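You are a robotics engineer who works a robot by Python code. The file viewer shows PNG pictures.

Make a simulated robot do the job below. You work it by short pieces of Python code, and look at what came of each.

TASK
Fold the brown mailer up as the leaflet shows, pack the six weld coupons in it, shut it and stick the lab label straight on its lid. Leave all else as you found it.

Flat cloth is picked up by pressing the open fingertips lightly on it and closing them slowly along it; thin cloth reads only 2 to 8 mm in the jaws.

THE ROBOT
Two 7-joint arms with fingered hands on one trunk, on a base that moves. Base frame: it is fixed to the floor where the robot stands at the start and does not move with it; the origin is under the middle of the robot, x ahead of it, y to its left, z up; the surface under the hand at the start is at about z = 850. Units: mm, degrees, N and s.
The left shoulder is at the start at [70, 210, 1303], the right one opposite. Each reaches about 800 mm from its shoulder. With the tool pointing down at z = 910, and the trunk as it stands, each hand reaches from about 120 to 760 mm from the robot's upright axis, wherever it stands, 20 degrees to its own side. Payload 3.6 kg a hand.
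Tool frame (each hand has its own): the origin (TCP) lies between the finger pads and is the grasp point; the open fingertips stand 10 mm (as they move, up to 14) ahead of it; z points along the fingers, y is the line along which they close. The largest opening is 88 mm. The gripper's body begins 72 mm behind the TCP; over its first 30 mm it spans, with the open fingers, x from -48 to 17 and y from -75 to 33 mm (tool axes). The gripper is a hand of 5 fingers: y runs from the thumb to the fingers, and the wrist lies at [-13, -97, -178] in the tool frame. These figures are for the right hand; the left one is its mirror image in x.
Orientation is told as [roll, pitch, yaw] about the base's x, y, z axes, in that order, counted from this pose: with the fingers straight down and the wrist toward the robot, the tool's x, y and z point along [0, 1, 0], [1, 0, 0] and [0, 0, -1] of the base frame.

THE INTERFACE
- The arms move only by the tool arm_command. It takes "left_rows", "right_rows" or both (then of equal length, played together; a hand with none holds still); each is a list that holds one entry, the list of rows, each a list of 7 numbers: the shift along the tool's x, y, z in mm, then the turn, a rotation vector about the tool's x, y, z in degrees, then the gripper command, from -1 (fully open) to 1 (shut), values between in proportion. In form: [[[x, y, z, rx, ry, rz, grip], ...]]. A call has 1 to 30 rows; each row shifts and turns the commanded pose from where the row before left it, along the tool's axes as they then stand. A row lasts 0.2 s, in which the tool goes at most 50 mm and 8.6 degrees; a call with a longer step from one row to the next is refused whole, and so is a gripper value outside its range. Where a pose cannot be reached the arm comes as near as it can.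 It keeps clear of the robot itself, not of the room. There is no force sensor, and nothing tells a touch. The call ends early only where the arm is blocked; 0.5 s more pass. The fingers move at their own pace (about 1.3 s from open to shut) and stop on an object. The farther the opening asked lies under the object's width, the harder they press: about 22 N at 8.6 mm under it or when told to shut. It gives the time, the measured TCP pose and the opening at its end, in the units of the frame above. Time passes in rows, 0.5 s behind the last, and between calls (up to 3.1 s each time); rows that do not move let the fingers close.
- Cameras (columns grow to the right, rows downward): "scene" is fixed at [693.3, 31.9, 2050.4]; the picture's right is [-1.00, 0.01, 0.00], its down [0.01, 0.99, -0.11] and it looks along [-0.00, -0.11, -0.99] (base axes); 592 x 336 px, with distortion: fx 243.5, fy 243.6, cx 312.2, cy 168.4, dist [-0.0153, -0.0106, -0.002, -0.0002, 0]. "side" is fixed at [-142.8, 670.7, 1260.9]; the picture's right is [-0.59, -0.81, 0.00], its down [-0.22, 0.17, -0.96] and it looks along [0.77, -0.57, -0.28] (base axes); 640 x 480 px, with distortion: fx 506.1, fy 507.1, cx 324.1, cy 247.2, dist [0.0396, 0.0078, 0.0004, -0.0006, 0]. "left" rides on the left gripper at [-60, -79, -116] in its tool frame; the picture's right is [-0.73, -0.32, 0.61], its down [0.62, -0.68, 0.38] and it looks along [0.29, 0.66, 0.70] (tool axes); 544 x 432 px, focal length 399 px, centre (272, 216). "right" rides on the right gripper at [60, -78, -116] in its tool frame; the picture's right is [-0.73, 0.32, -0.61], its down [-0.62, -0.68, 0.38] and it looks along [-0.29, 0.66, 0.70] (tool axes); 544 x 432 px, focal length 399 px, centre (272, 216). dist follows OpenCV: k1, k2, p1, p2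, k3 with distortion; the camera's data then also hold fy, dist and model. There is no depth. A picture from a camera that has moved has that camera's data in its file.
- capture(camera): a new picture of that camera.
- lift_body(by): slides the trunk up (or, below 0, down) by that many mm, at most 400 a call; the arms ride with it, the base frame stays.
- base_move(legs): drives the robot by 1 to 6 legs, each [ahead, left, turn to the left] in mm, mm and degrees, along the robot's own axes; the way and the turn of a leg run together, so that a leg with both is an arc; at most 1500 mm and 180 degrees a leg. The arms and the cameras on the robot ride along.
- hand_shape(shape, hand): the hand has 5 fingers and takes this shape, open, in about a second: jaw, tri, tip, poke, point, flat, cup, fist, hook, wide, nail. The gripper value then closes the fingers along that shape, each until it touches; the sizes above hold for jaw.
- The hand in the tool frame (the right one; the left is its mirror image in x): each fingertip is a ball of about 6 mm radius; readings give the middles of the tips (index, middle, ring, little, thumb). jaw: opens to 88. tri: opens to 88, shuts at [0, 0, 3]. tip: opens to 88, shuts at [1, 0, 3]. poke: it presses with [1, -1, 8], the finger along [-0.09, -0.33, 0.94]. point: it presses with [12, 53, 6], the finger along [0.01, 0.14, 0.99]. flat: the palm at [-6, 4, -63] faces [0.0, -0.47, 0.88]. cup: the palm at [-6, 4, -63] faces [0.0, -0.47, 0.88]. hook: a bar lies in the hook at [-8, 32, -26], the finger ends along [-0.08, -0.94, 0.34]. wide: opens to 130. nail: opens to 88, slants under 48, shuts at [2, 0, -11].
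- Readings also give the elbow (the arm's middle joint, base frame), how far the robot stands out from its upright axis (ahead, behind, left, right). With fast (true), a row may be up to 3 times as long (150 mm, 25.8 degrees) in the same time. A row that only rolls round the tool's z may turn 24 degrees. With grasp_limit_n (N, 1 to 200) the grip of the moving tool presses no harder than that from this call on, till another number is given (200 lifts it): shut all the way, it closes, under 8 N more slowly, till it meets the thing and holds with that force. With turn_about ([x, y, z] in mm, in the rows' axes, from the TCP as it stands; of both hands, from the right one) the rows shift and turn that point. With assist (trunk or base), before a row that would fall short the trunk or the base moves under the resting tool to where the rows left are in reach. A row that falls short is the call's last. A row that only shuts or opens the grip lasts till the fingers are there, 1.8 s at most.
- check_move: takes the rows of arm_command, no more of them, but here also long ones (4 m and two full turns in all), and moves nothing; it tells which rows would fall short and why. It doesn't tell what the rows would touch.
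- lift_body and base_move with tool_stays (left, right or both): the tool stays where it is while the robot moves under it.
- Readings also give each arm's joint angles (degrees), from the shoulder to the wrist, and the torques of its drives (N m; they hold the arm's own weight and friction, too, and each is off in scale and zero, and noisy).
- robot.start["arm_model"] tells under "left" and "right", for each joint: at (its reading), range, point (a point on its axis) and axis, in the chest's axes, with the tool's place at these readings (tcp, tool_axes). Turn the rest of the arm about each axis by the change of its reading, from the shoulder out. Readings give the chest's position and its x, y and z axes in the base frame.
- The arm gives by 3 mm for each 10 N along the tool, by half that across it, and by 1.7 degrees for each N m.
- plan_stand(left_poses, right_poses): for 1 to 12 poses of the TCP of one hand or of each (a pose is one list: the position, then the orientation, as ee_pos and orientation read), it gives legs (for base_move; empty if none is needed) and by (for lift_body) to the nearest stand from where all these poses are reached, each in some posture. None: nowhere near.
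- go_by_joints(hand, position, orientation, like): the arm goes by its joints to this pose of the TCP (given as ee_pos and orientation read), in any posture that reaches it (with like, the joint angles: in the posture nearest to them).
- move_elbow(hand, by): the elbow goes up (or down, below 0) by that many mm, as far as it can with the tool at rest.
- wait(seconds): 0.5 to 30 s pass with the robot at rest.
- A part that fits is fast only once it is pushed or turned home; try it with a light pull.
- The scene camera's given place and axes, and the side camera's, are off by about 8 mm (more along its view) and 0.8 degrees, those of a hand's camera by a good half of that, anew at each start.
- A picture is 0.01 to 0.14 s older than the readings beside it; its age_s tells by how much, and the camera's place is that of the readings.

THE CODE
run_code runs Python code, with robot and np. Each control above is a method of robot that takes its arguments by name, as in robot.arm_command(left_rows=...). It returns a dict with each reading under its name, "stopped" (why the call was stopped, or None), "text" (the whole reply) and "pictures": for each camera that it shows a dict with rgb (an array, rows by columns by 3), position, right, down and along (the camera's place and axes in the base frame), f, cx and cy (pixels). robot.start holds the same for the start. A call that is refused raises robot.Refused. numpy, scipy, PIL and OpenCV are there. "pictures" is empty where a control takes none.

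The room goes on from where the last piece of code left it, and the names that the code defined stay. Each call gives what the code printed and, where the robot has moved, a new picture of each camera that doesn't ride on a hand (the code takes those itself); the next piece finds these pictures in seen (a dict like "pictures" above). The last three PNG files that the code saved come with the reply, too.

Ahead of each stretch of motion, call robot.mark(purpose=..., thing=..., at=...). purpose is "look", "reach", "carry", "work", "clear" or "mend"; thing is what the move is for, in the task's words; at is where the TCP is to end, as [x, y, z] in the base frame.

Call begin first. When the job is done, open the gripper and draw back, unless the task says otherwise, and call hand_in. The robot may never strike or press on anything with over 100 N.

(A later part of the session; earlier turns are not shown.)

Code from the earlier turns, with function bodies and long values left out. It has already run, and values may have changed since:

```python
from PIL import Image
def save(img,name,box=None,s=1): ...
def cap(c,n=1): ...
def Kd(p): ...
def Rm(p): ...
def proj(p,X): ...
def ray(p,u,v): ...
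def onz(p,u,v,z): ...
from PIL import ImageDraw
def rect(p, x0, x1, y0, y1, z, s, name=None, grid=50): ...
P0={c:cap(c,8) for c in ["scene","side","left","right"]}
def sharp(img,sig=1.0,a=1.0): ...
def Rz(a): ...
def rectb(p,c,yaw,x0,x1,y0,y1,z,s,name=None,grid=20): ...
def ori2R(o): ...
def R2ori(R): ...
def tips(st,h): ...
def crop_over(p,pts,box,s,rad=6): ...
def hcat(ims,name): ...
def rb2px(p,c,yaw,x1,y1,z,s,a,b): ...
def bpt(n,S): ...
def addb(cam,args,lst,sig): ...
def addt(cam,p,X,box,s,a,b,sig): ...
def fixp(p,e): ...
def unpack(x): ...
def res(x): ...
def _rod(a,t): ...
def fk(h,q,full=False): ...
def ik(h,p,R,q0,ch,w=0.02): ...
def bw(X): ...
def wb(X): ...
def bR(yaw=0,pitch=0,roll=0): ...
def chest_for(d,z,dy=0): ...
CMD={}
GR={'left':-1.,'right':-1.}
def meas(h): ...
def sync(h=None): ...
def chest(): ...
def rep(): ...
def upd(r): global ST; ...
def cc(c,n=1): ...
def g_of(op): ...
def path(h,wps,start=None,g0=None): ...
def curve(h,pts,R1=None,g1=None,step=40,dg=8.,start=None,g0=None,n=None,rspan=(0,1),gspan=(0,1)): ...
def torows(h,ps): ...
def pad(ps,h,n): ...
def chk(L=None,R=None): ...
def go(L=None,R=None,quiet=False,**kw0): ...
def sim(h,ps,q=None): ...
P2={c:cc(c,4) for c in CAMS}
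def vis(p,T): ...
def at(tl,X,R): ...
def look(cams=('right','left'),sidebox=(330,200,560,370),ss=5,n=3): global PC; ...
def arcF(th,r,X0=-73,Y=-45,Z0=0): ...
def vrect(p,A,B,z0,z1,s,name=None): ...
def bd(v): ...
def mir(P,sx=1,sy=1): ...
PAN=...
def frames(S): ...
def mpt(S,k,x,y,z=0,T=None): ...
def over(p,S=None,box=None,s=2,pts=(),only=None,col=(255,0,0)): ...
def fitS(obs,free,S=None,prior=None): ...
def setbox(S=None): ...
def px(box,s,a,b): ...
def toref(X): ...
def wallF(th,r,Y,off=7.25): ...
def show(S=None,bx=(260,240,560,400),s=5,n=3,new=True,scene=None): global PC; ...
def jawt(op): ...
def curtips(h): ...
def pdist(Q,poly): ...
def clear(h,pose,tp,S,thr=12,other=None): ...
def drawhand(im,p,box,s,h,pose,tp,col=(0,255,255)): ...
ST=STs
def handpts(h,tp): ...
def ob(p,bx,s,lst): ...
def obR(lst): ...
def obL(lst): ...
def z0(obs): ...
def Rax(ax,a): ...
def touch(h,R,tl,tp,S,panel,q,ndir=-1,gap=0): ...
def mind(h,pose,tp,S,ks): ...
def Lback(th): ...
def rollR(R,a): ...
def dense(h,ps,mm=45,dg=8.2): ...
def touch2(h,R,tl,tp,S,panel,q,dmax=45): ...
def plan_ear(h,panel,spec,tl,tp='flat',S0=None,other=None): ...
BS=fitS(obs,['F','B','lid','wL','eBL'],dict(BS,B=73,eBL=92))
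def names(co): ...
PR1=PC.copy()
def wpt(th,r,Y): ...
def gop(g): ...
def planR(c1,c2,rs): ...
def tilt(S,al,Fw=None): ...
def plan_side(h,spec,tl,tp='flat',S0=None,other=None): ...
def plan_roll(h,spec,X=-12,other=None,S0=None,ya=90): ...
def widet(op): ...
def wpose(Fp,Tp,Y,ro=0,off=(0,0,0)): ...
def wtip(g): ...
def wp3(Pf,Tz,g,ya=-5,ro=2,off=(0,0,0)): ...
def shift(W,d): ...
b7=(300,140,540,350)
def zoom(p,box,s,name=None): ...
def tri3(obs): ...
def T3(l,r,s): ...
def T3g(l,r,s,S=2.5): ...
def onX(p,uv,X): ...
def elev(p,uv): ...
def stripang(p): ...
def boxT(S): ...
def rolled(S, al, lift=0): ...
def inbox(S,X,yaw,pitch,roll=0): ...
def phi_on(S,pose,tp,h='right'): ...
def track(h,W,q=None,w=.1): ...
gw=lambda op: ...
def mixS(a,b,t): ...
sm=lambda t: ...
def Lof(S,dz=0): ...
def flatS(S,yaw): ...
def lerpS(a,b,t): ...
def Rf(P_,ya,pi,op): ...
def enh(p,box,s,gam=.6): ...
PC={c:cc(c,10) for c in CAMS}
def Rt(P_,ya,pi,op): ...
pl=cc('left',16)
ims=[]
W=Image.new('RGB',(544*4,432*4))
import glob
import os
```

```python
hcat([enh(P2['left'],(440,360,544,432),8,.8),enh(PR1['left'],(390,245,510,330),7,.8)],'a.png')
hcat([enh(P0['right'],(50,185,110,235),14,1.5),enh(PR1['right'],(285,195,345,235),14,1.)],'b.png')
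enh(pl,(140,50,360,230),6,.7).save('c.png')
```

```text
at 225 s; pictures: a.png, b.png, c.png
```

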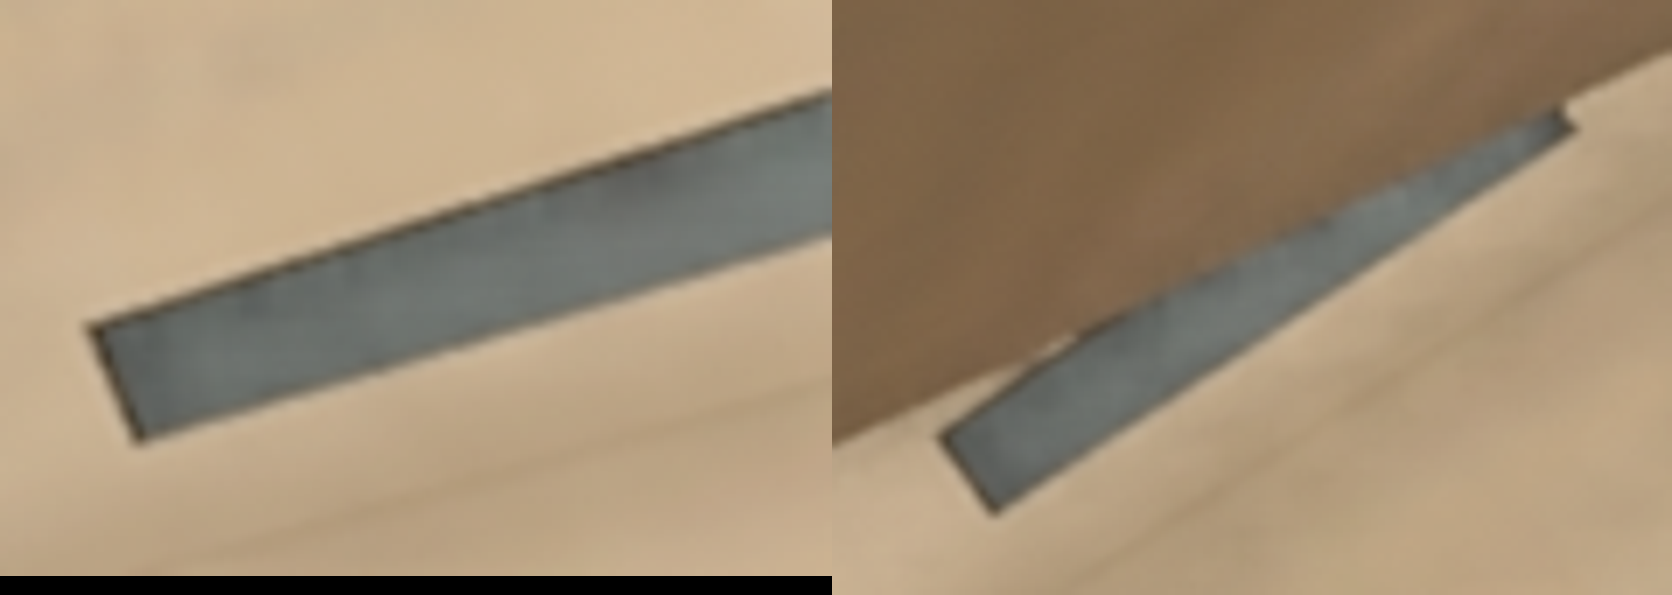

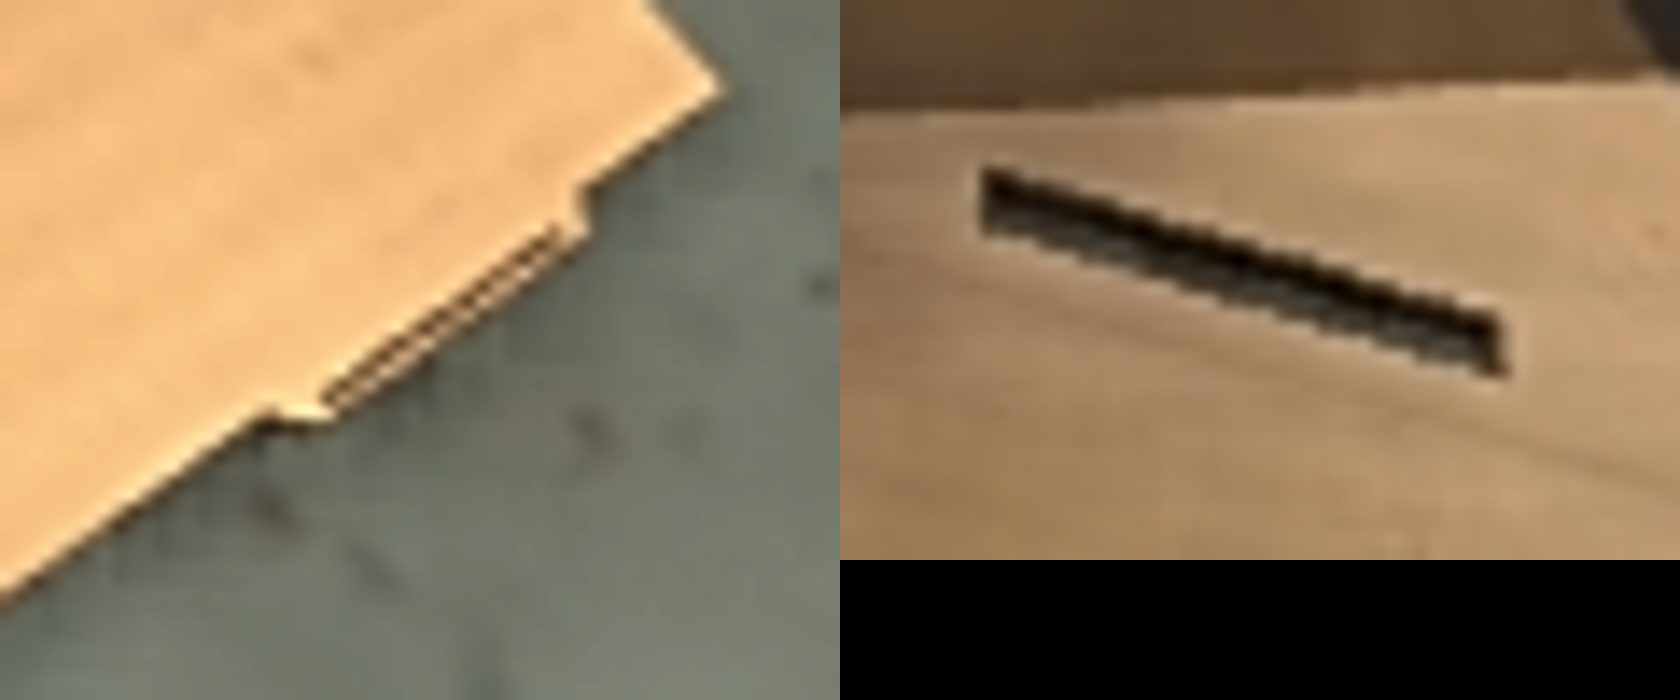

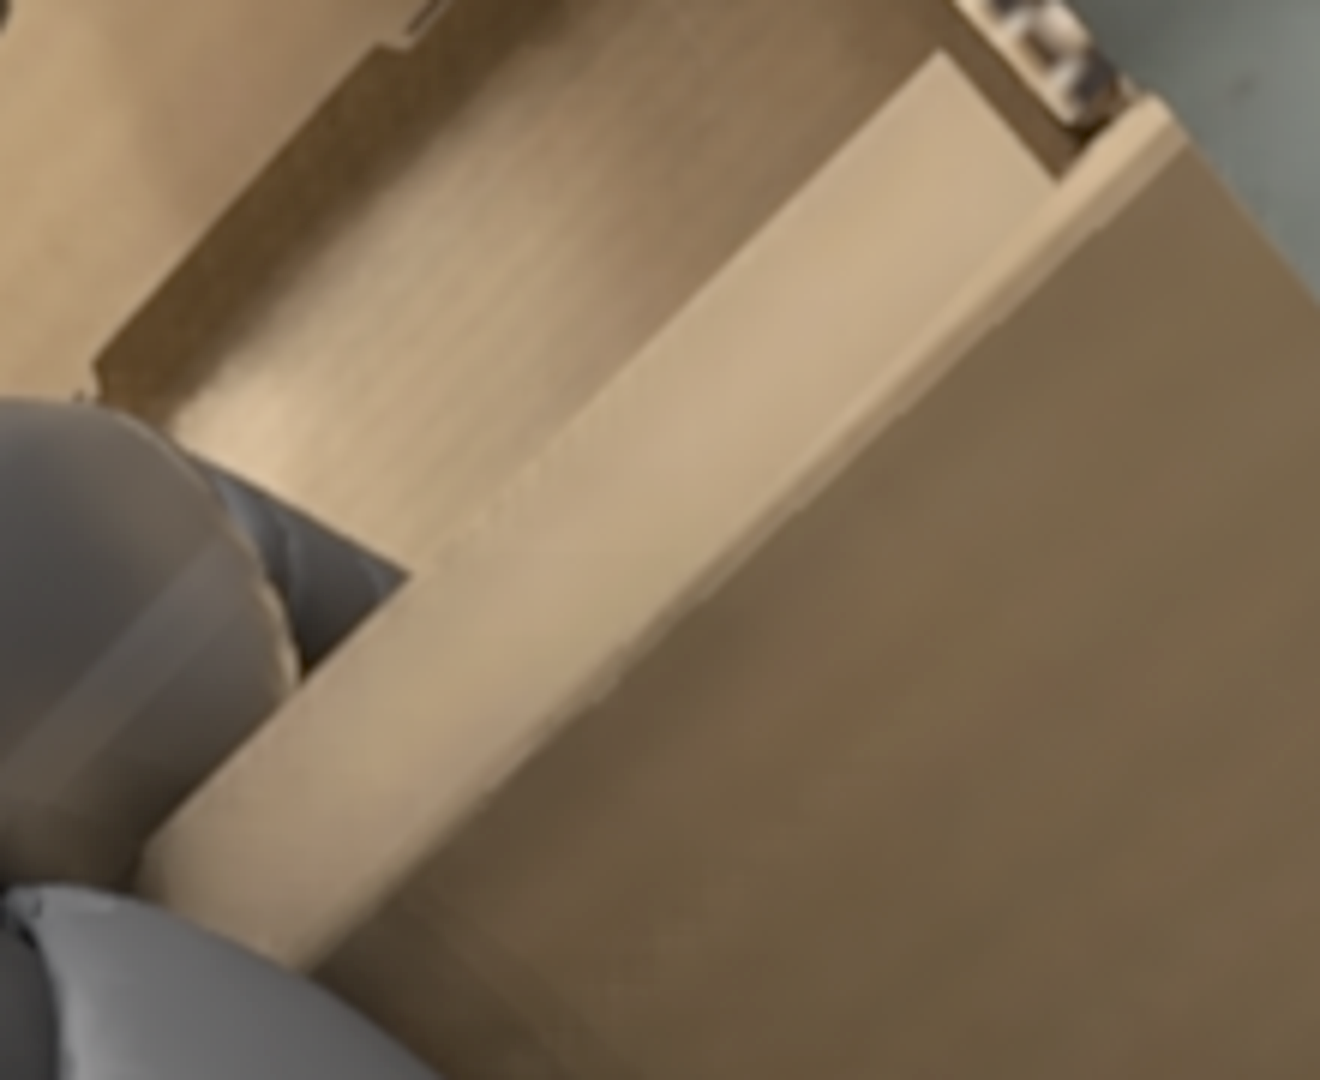

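```python
pr=cc('right',16)
S=dict(BS); S.update(F=90,B=83.5,sR=62,iR=91,oR=90,sL=66,iL=96,oL=90)
def ov2(p,S,bx,s,only,gam=.7):
    im=enh(p,bx,s,gam); d=ImageDraw.Draw(im); T=frames(S)
    for k in only:
        for z,col in((-1.25,(255,0,0)),(1.25,(0,200,255))):
            P_=PAN[k][3]; R,t=T[k]; Q=np.array([(*q,z) for q in P_+P_[:1]]); Q=np.vstack([np.linspace(Q[i],Q[i+1],12) for i in range(len(Q)-1)])@R.T+t
            uv=(proj(p,Q)+.5-bx[:2])*s; ok=((Q-p['position'])@p['along']>25)&(np.abs(uv).max(1)<9000)
            for i in range(len(uv)-1):
                if ok[i] and ok[i+1]: d.line([*uv[i],*uv[i+1]],fill=col)
    return im
hcat([enh(pl,(280,40,350,100),12,.7),ov2(pl,S,(280,40,350,100),12,['oL','sL','F'])],'a.png')
hcat([enh(pr,(205,150,250,195),18,.7),ov2(pr,S,(205,150,250,195),18,['oL','sL','F','iL'])],'b.png')
print(wb(pl['position']),wb(pr['position']))
```

```text
[-74.3 186.  129.2] [-170.2  -54.2  151.8]
at 225 s; pictures: a.png, b.png
```

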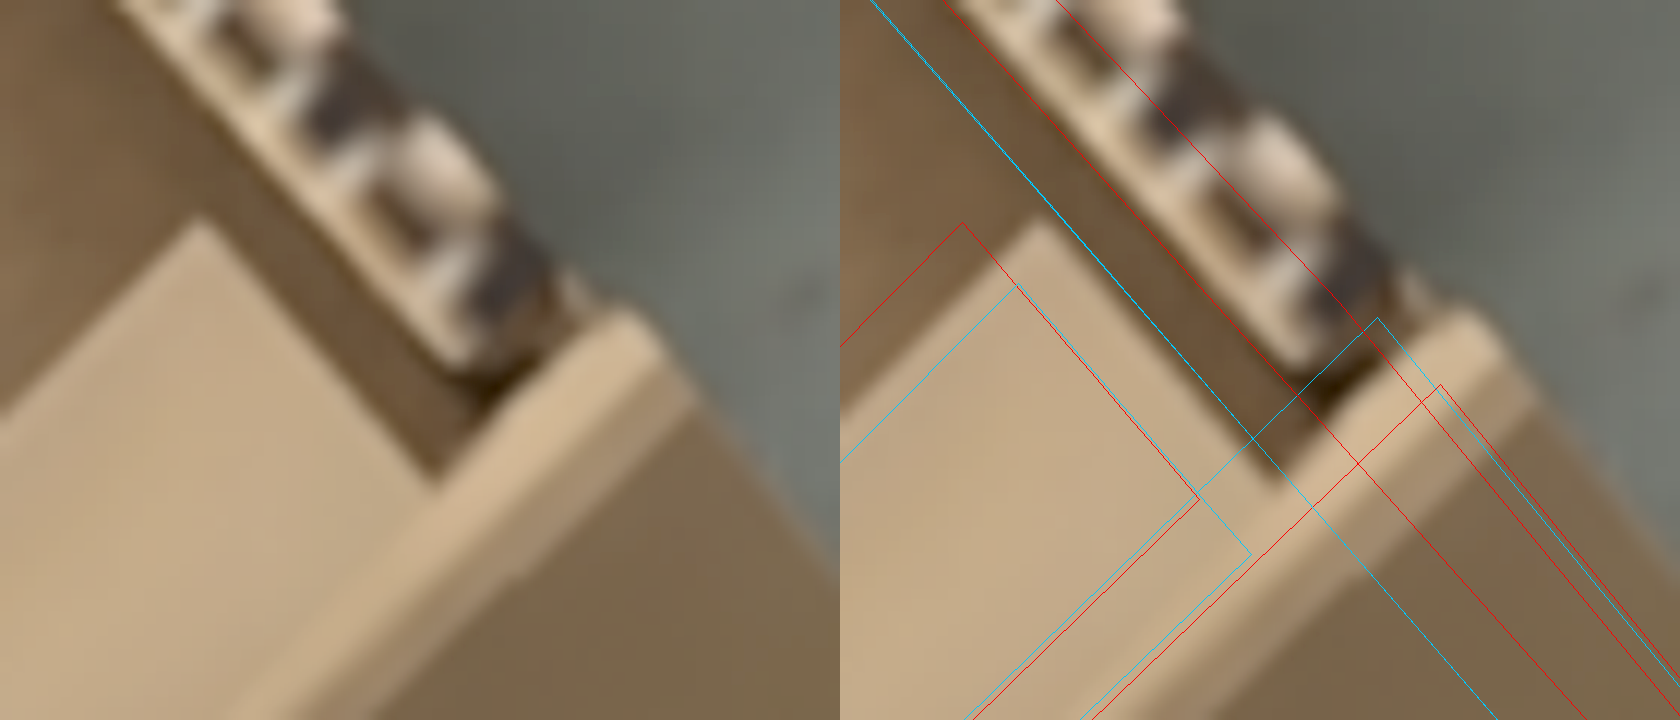

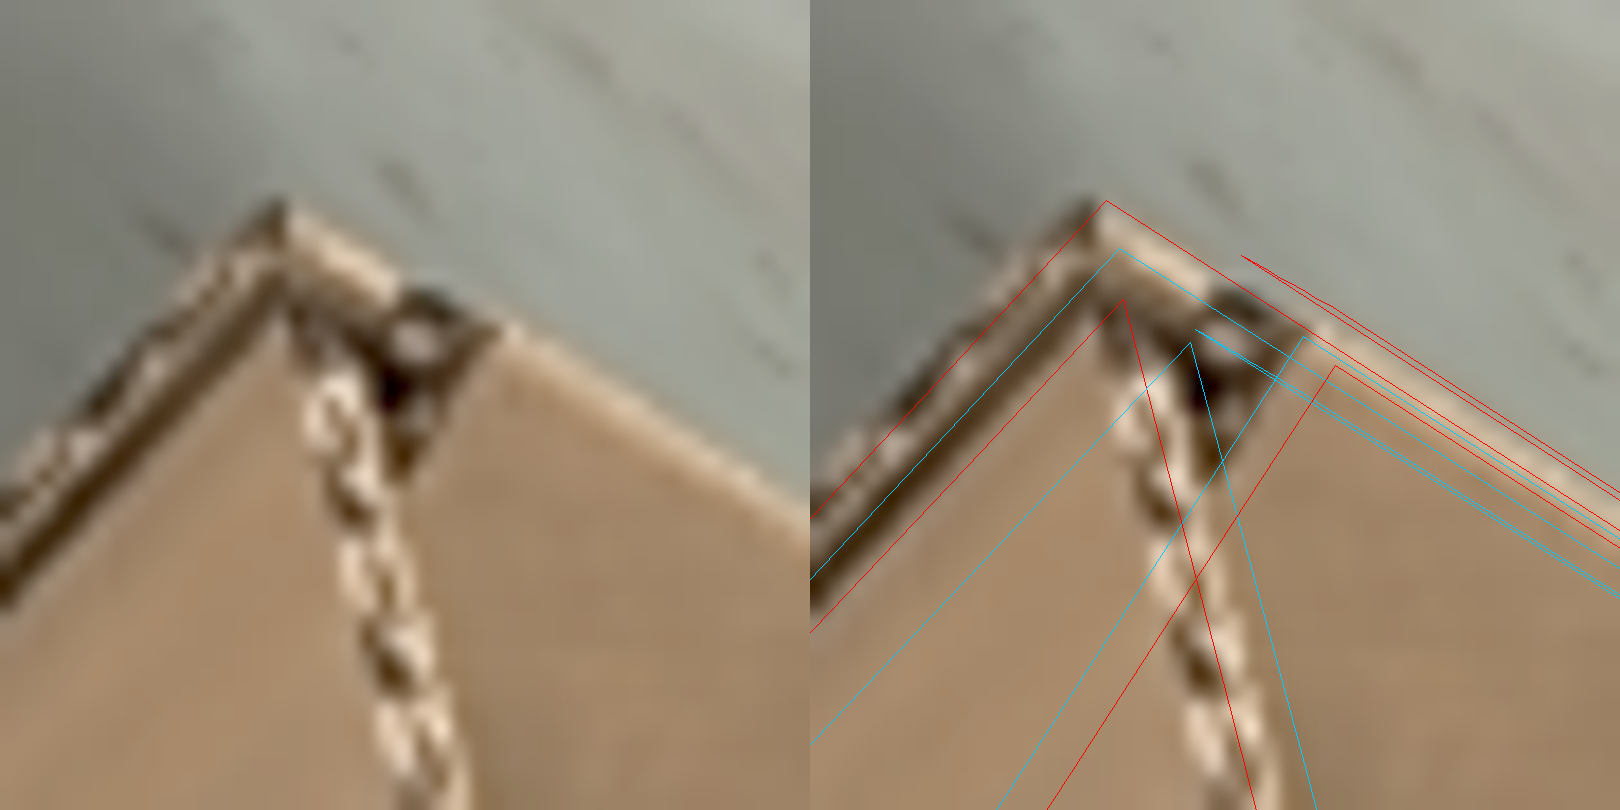

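```python
BS.update(F=90,B=83.5,sR=62,iR=91,oR=90,sL=70,iL=92,oL=90)
print(wb(CMD['left'][0]),GR)
RL=bR(-90,-1)
L=path('left',[(bw((-17.5,110.5,15)),RL,g_of(38),-2),(bw((-17.5,117,20)),RL,g_of(14),-4),(None,None,1.0,-1),(None,None,1.0,-2)])
r=chk(L)
if 'every row' in r['text']:
    robot.mark(purpose='mend',thing='left side wall of the mailer',at=list(map(float,L[-1][0])))
    go(L,grasp_limit_n=5)
    print(wb(tips(ST,'left')[1]),wb(tips(ST,'left')[4]))
    show(dict(BS,iL=112),b7,5,scene=(290,90,420,240))
```

```text
[-16.5 108.5   4.2] {'left': 0.09090909090909094, 'right': 0.23076923076923073}
9 rows: every row is in reach
left fingertips at the last pose, as now bent (base frame): [[549.0, 100.0, 868.0], [563.0, 96.0, 868.0], [576.0, 91.0, 871.0], [588.0, 86.0, 881.0], [568.0, 149.0, 867.0]]
left box [-18.5 116.5  18.9] ori [  0.2  -0.8 -89.6] open 19.1 err [-1.  -0.5 -1.1] [ 0.2 -0.2  0.4] q [ 51.  44. -90.  80. 109. -43. -81.]
right box [-70.4  42.9  83.2] ori [  0.5 -25.8  68.4] open 49.0 err [-0.  -3.8  4.5] [-0.   0.5  0.6] q [ 10.  22. -56. 104.  32. -29. -13.]
t 228.1 stopped None
[-10.3 101.   16.3] [-19.6 129.4  16.4]
at 228 s; pictures: scene, side, a.png, b.png, c.png
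```

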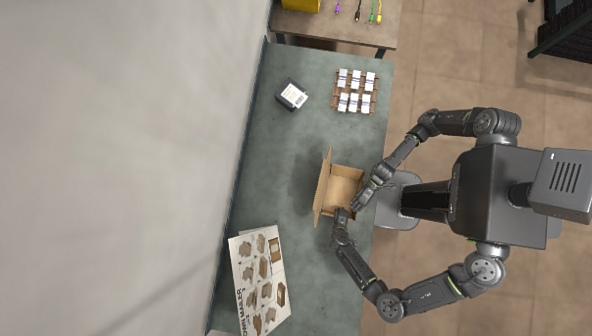

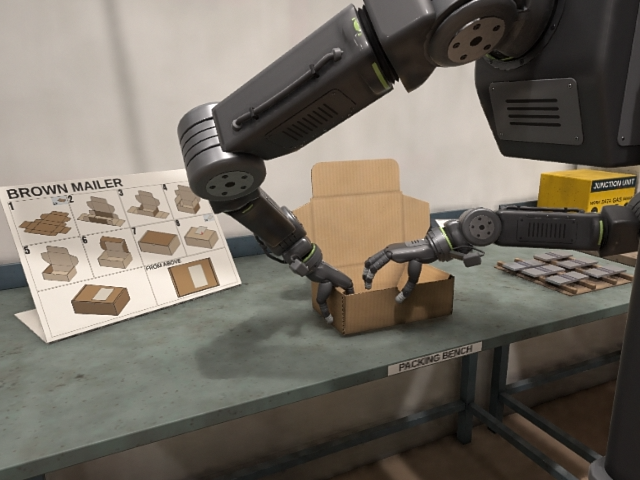

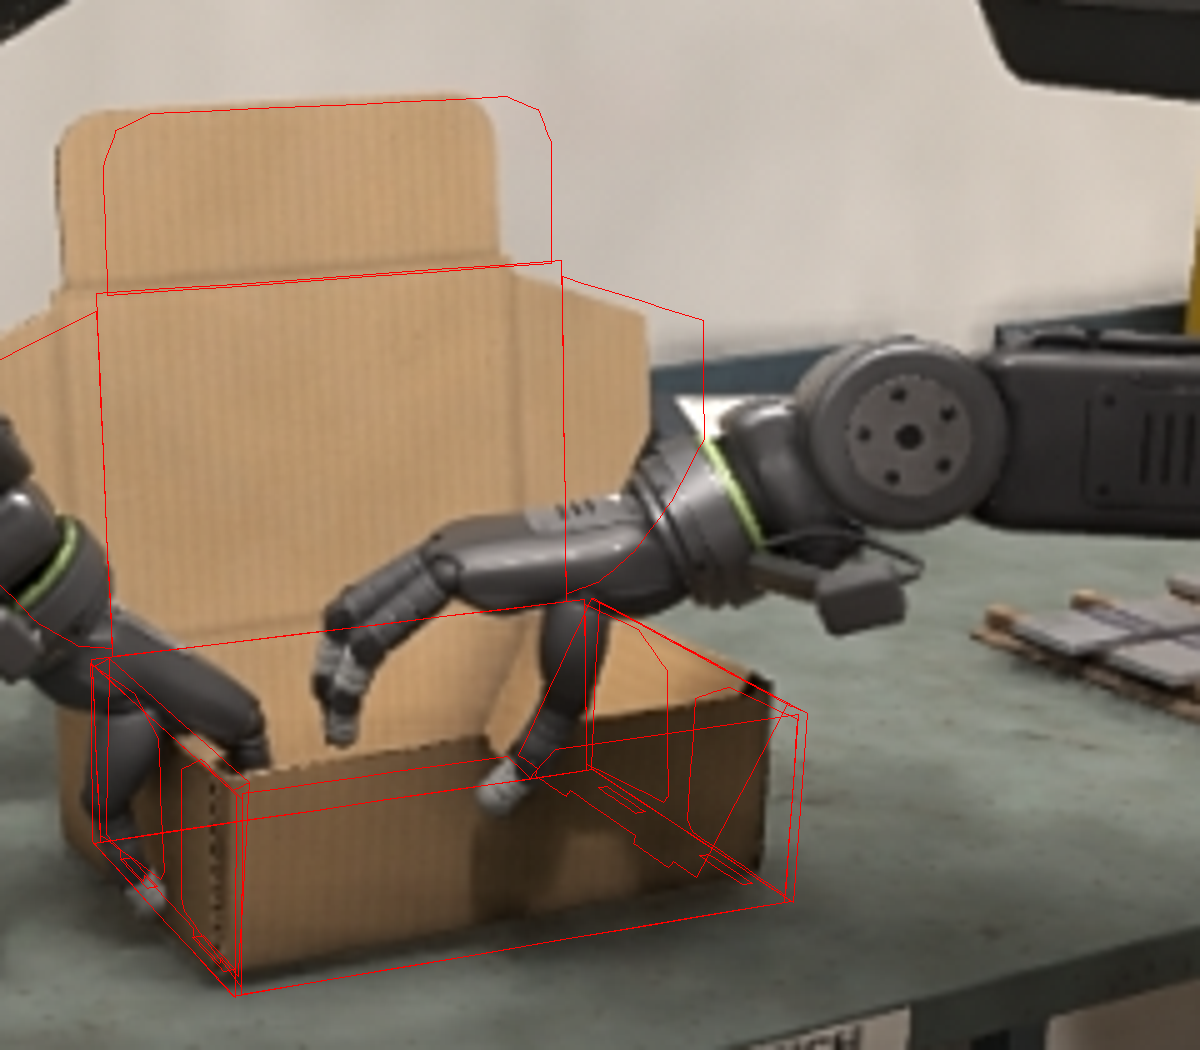

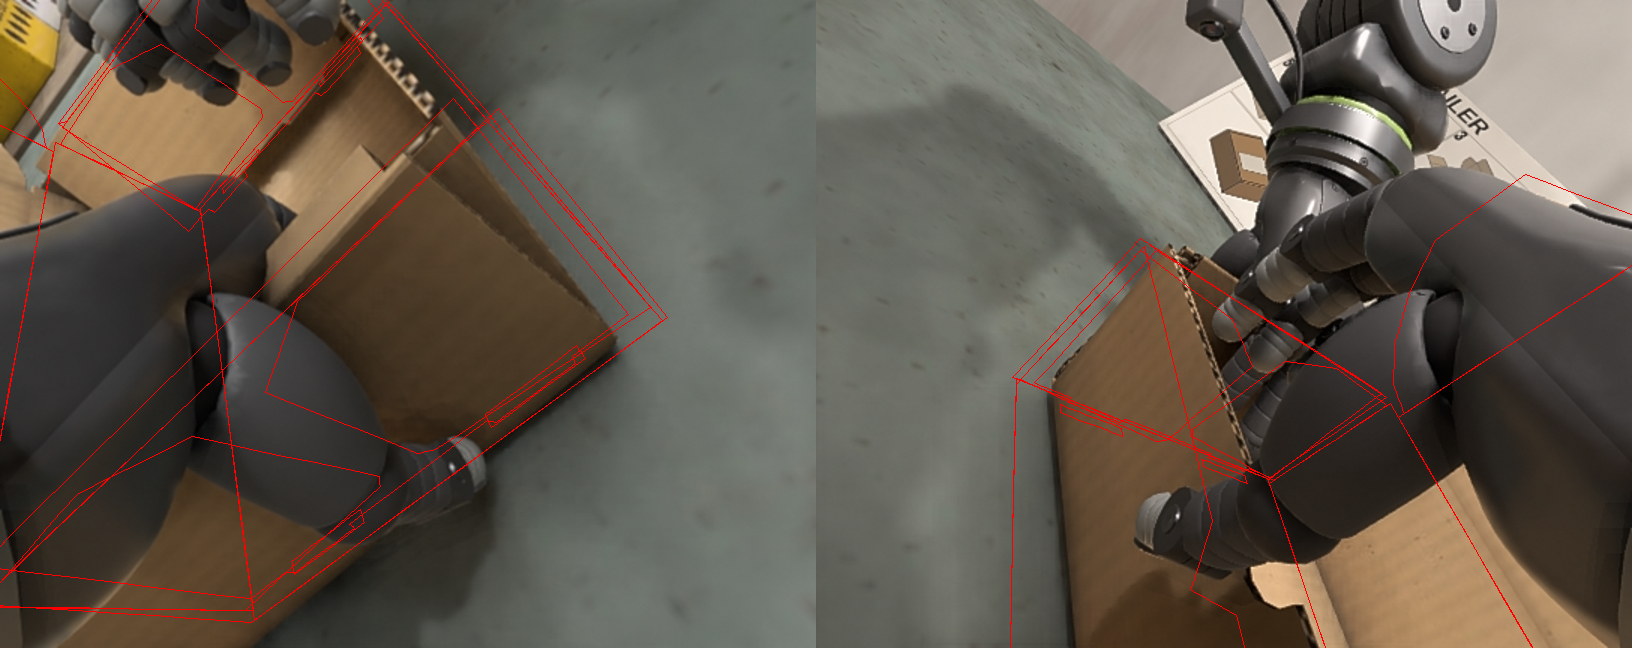

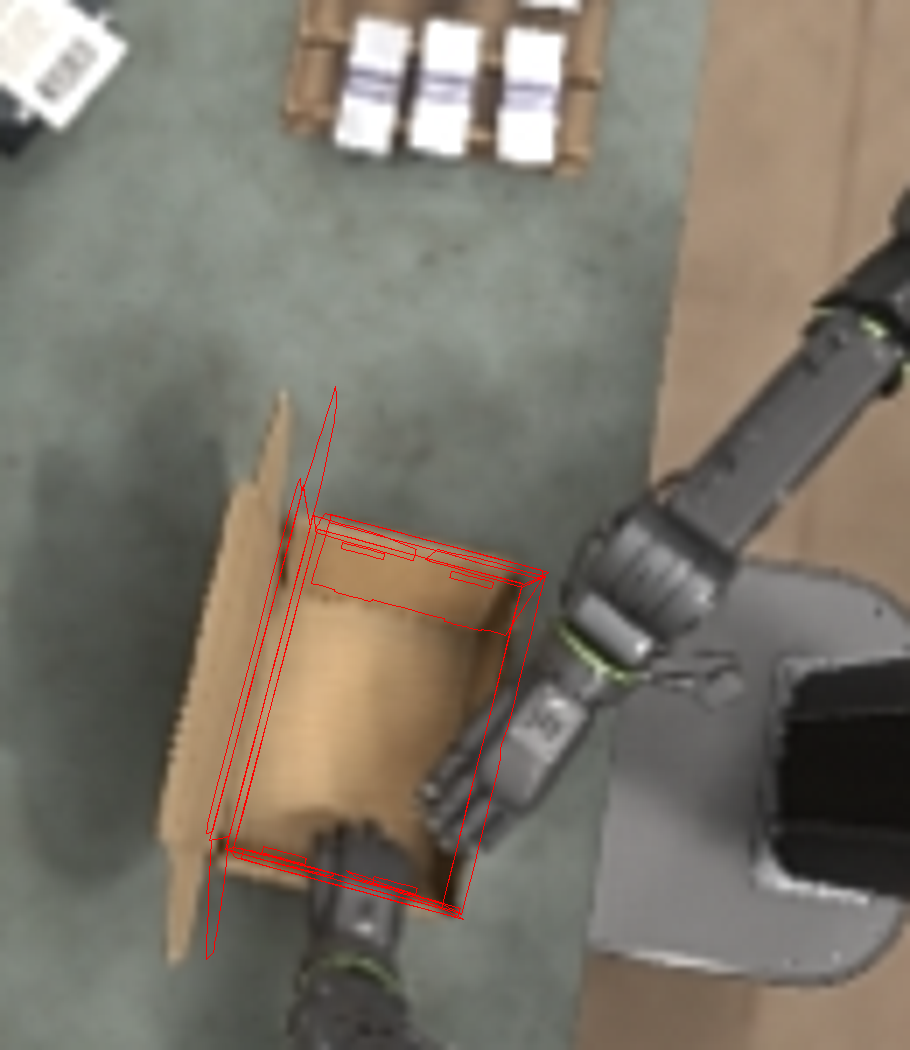

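```python
zoom(PC['side'],(300,240,470,350),9,'a.png')
hcat([enh(PC['left'],(130,0,440,290),3,.7),enh(PC['right'],(130,140,380,430),3,.7)],'b.png')
print(ST['left_fingertips'])
```

```text
[[-5.3, 15.0, 3.6], [8.1, 15.5, 2.8], [23.4, 13.8, 0.3], [35.4, 12.0, -10.3], [-1.0, -12.9, 2.3]]
at 228 s; pictures: a.png, b.png
```

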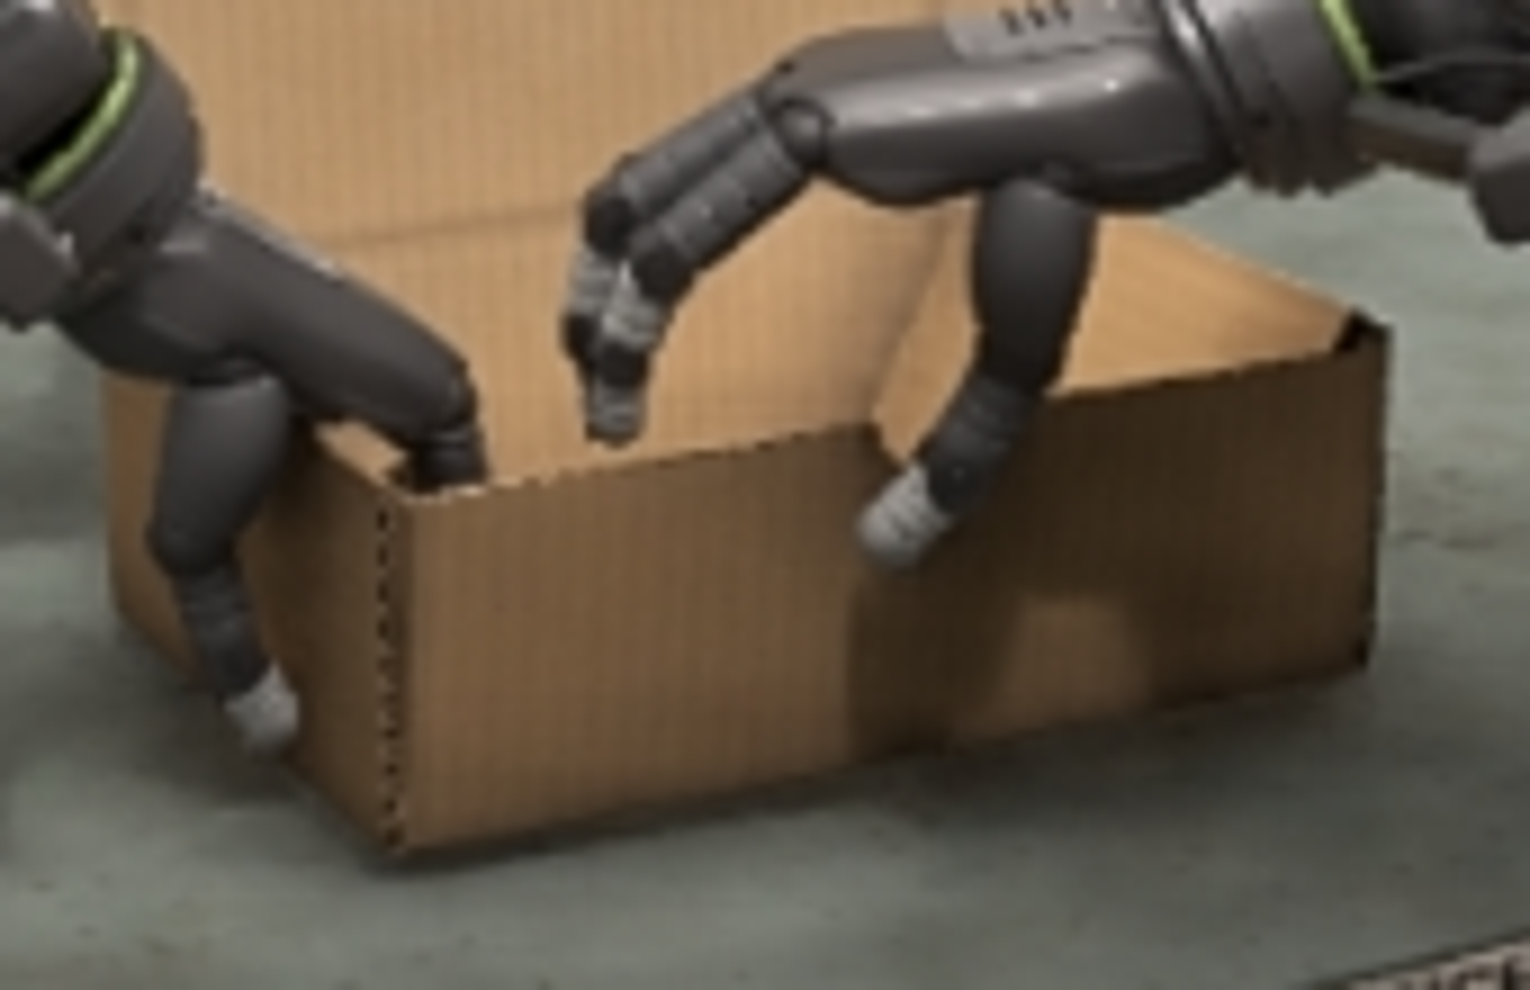

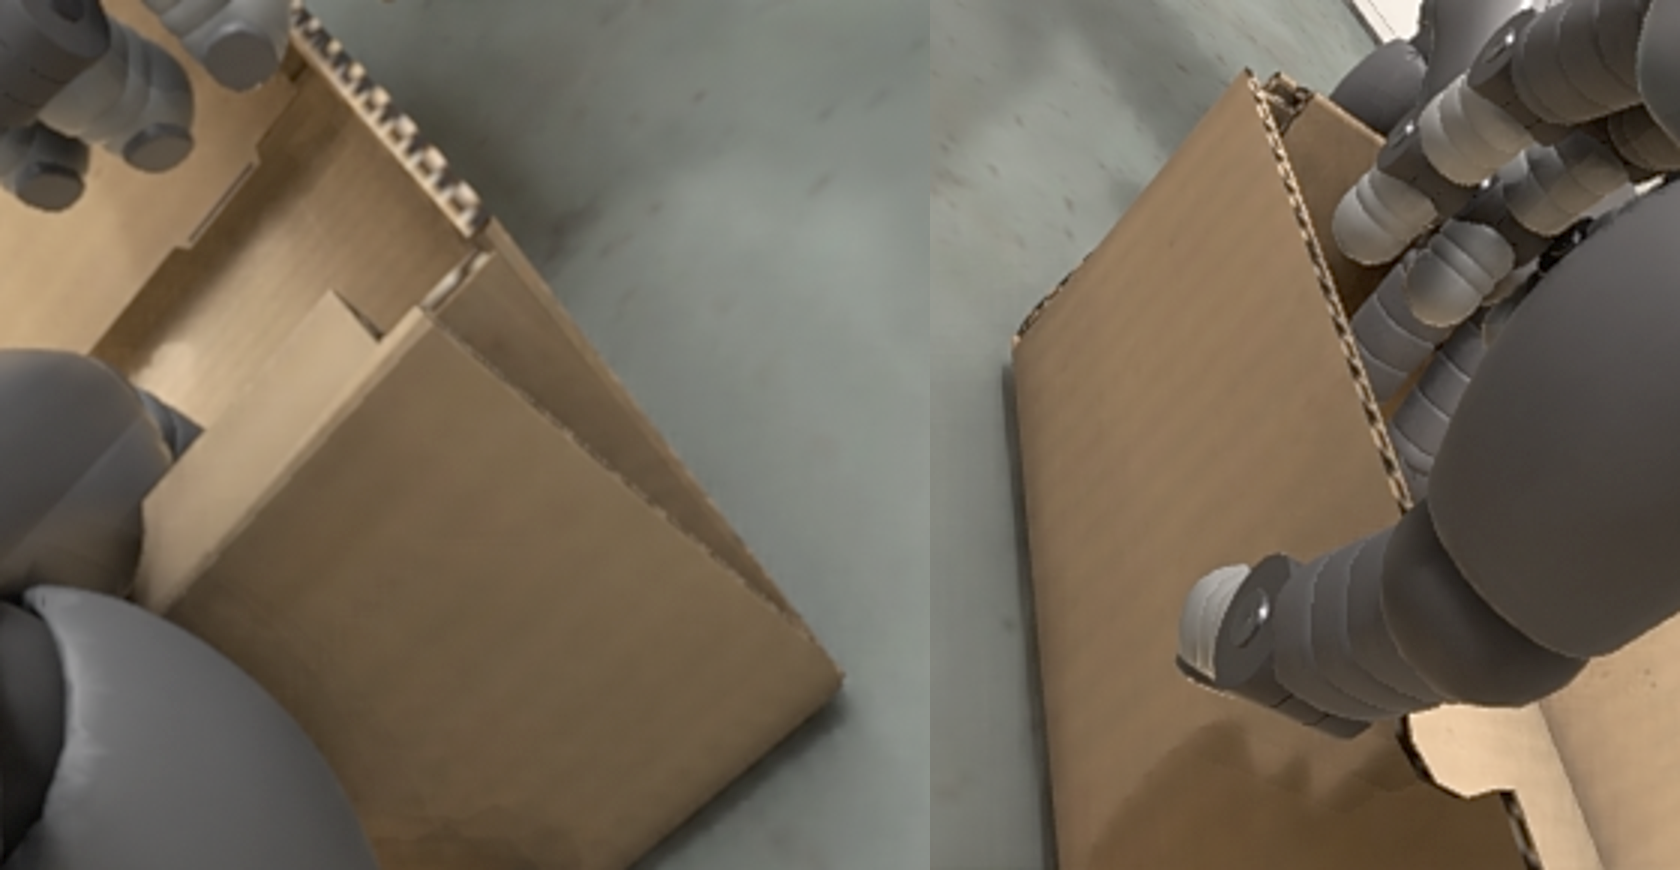

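```python
o=ob(PC['side'],(300,240),9,[('oL',(-77,118,-1.25),392,858),('oR',(-77,-118,-1.25),1368,672),('oR',(-77,-196,-1.25),1392,328),('F',(-153,115,-1.25),418,500),('oL',(-77,196,0),383,485),('oL',(77,118,-1.25),112,605)])
o+=ob(PC['side'],(300,140),5,[('lid',(302,106),52,290),('lid',(302,-106),512,260),('wR',(271.5,-175.3),645,315),('wR',(219,-175.3),650,440)])
o+=ob(PC['left'],(130,0),3,[('oL',(-77,118,-1.25),843,682),('oL',(-77,196,0),422,312),('F',(-153,115,0),478,228)])
o+=ob(PC['right'],(130,140),3,[('oL',(-77,118,-1.25),1012-930,345),('F',(-153,115,0),1250-930,72),('oL',(-77,196,0),1278-930,76)])
S=fitS(z0(o),['x','y','yaw','z','ry','rx','F','B','oL'],BS)
show(S,b7,5,new=False,scene=(290,90,420,240))
```

```text
{'x': np.float64(19.5), 'y': np.float64(21.5), 'yaw': np.float64(-3.2), 'z': np.float64(2.1), 'ry': np.float64(1.8), 'rx': np.float64(0.4), 'F': np.float64(83.6), 'B': np.float64(82.4), 'oL': np.float64(89.2)} res [ 0.5 -1.3  0.5 -0.5 -0.1  0.2  1.8 -0.5  1.5 -0.6  0.5 -0.7  1.7 -0.5 -0.7 -0.9  0.1 -0.3 -0.1 -2.1  1.3  0.8 -0.6  0.7 -0.9 -0.5 -2.7 -2.5 -1.9  1.  -1.8
  0.4]
at 228 s; pictures: a.png, b.png, c.png
```

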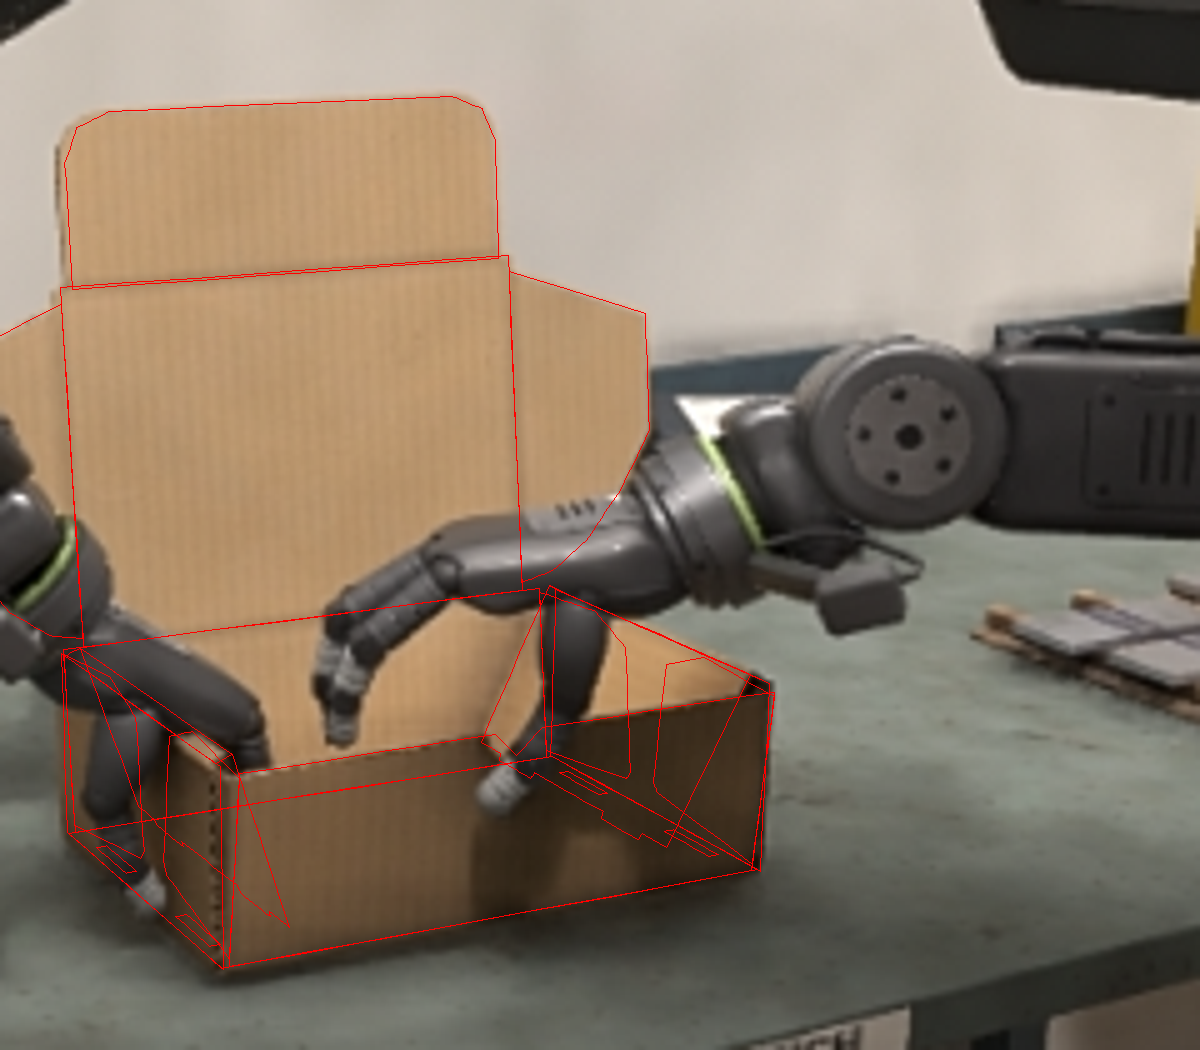

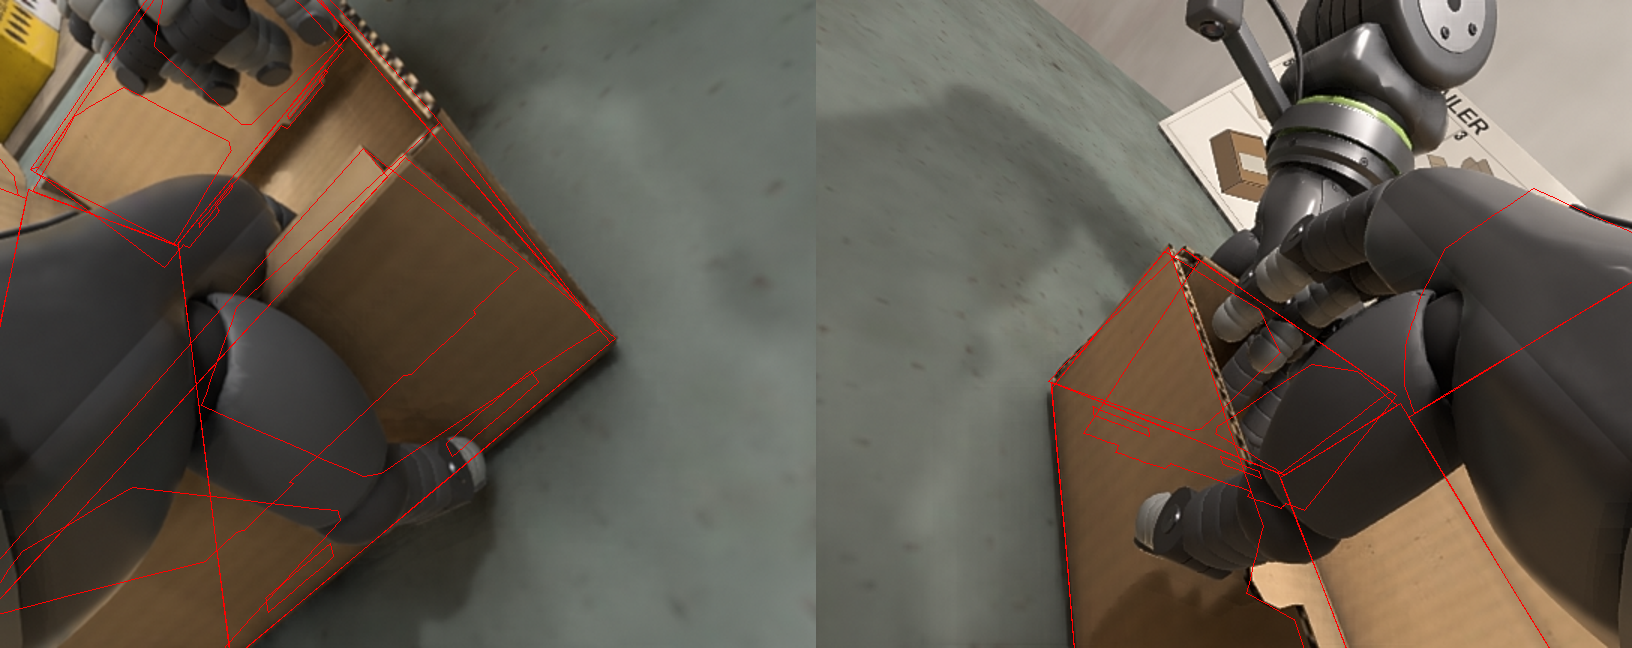

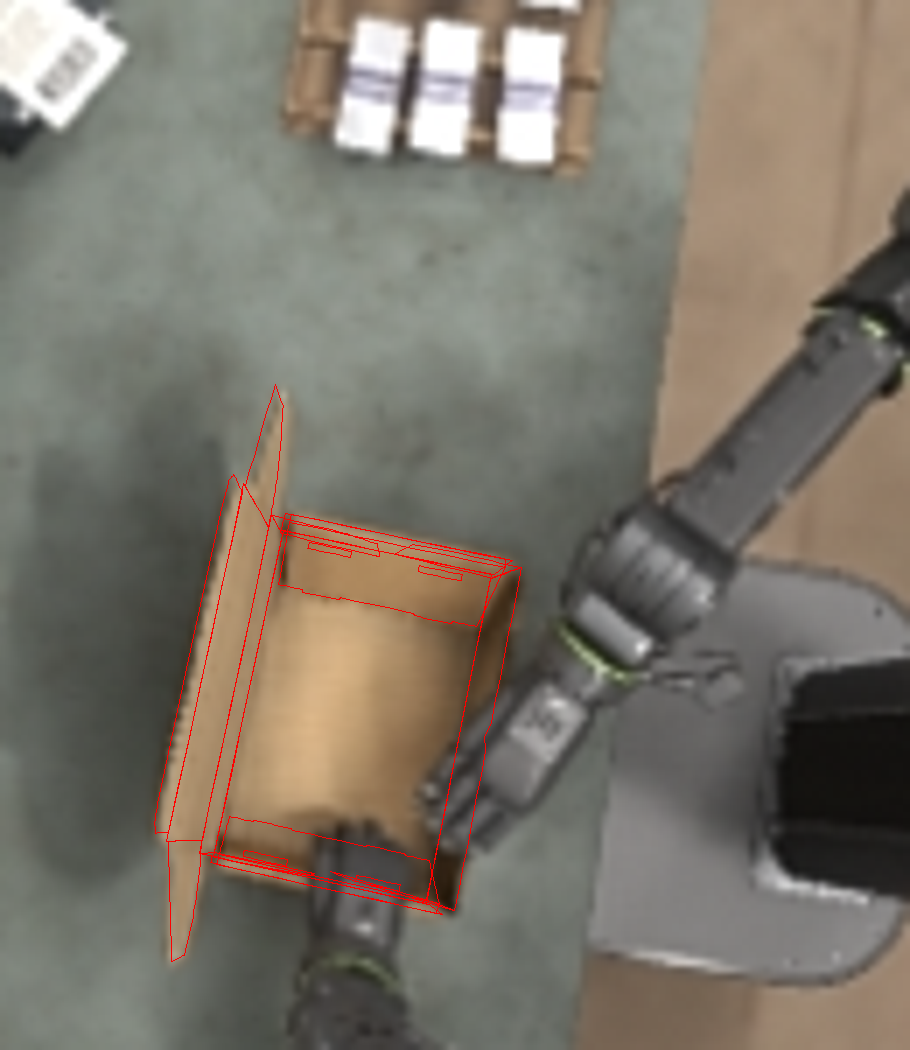

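```python
BS.update(S); setbox(BS)
r=robot.capture(camera='left'); print(r['text'][:1500])
```

```text
taken
at 228 s; pictures: none, as the robot has not moved
```

```python
BS.update(z=0,rx=0,ry=0); setbox(BS)
print('L',wb(CMD['left'][0]),'R thumb',wb(tips(ST,'right')[4]),'tips',[wb(x) for x in tips(ST,'right')[:4]])
pL=wb(CMD['left'][0]); 
L=path('left',[(bw((pL[0],pL[1],12.5)),None,1.0,-3)])
th=wb(tips(ST,'right')[4]); d=np.array([-81.0,20,66])-th; print(d)
pR=CMD['right'][0]+bd(d)
print(clear('right',(pR+bd((0,-3.8,4.5)),CMD['right'][1]),jawt(50),dict(BS,F=90),30,(L[-1][:2],jawt(15))))
```

```text
L [-29.8 115.2  20. ] R thumb [-95.7  18.9  68. ] tips [array([-78.2,  71.9,  93.4]), array([-64.6,  66.3,  93.4]), array([-54.2,  59.9,  96.3]), array([-42.2,  51.7, 105.9])]
[14.7  1.1 -2. ]
F:thumb2 0,thumb1 5,index2 11 | hand:middle2 17,index2 20,middle1 22
at 228 s; pictures: none, as the robot has not moved
```

```python
robot.mark(purpose='mend',thing='front wall of the mailer',at=list(map(float,pR)))
Rr=path('right',[(CMD['right'][0],None,None,-3),(pR,None,None,-3),(None,None,None,-1)])
r=chk(L,Rr)
if 'every row' in r['text']:
    go(L,Rr)
    print(ST['left_fingertips'])
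    show(dict(BS,F=90,iL=110),b7,5,scene=(290,90,420,240))
```

```text
7 rows: every row is in reach
left fingertips at the last pose, as now bent (base frame): [[552.0, 109.0, 861.0], [566.0, 105.0, 861.0], [579.0, 102.0, 864.0], [592.0, 101.0, 874.0], [564.0, 135.0, 861.0]]
right fingertips at the last pose, as now bent (base frame): [[519.0, 91.0, 941.0], [530.0, 81.0, 940.0], [540.0, 72.0, 943.0], [549.0, 62.0, 953.0], [489.0, 43.0, 915.0]]
left box [-30.6 114.8  14. ] ori [  0.3  -0.8 -92.4] open 16.0 err [-0.8 -0.4  1.5] [ 0.2 -0.3  0.4] q [ 50.  44. -90.  79. 109. -43. -83.]
right box [-72.6  43.8  80.5] ori [  0.4 -25.9  65.3] open 50.5 err [-1.2 -4.8  3.9] [0.1 0.4 0.3] q [ 13.  21. -56. 101.  35. -28. -14.]
t 229.8 stopped None
[[-4.7, 12.9, 2.7], [9.0, 14.1, 3.0], [22.7, 12.8, 0.0], [36.3, 11.2, -10.0], [-1.9, -11.9, 2.0]]
at 230 s; pictures: scene, side, a.png, b.png, c.png
```

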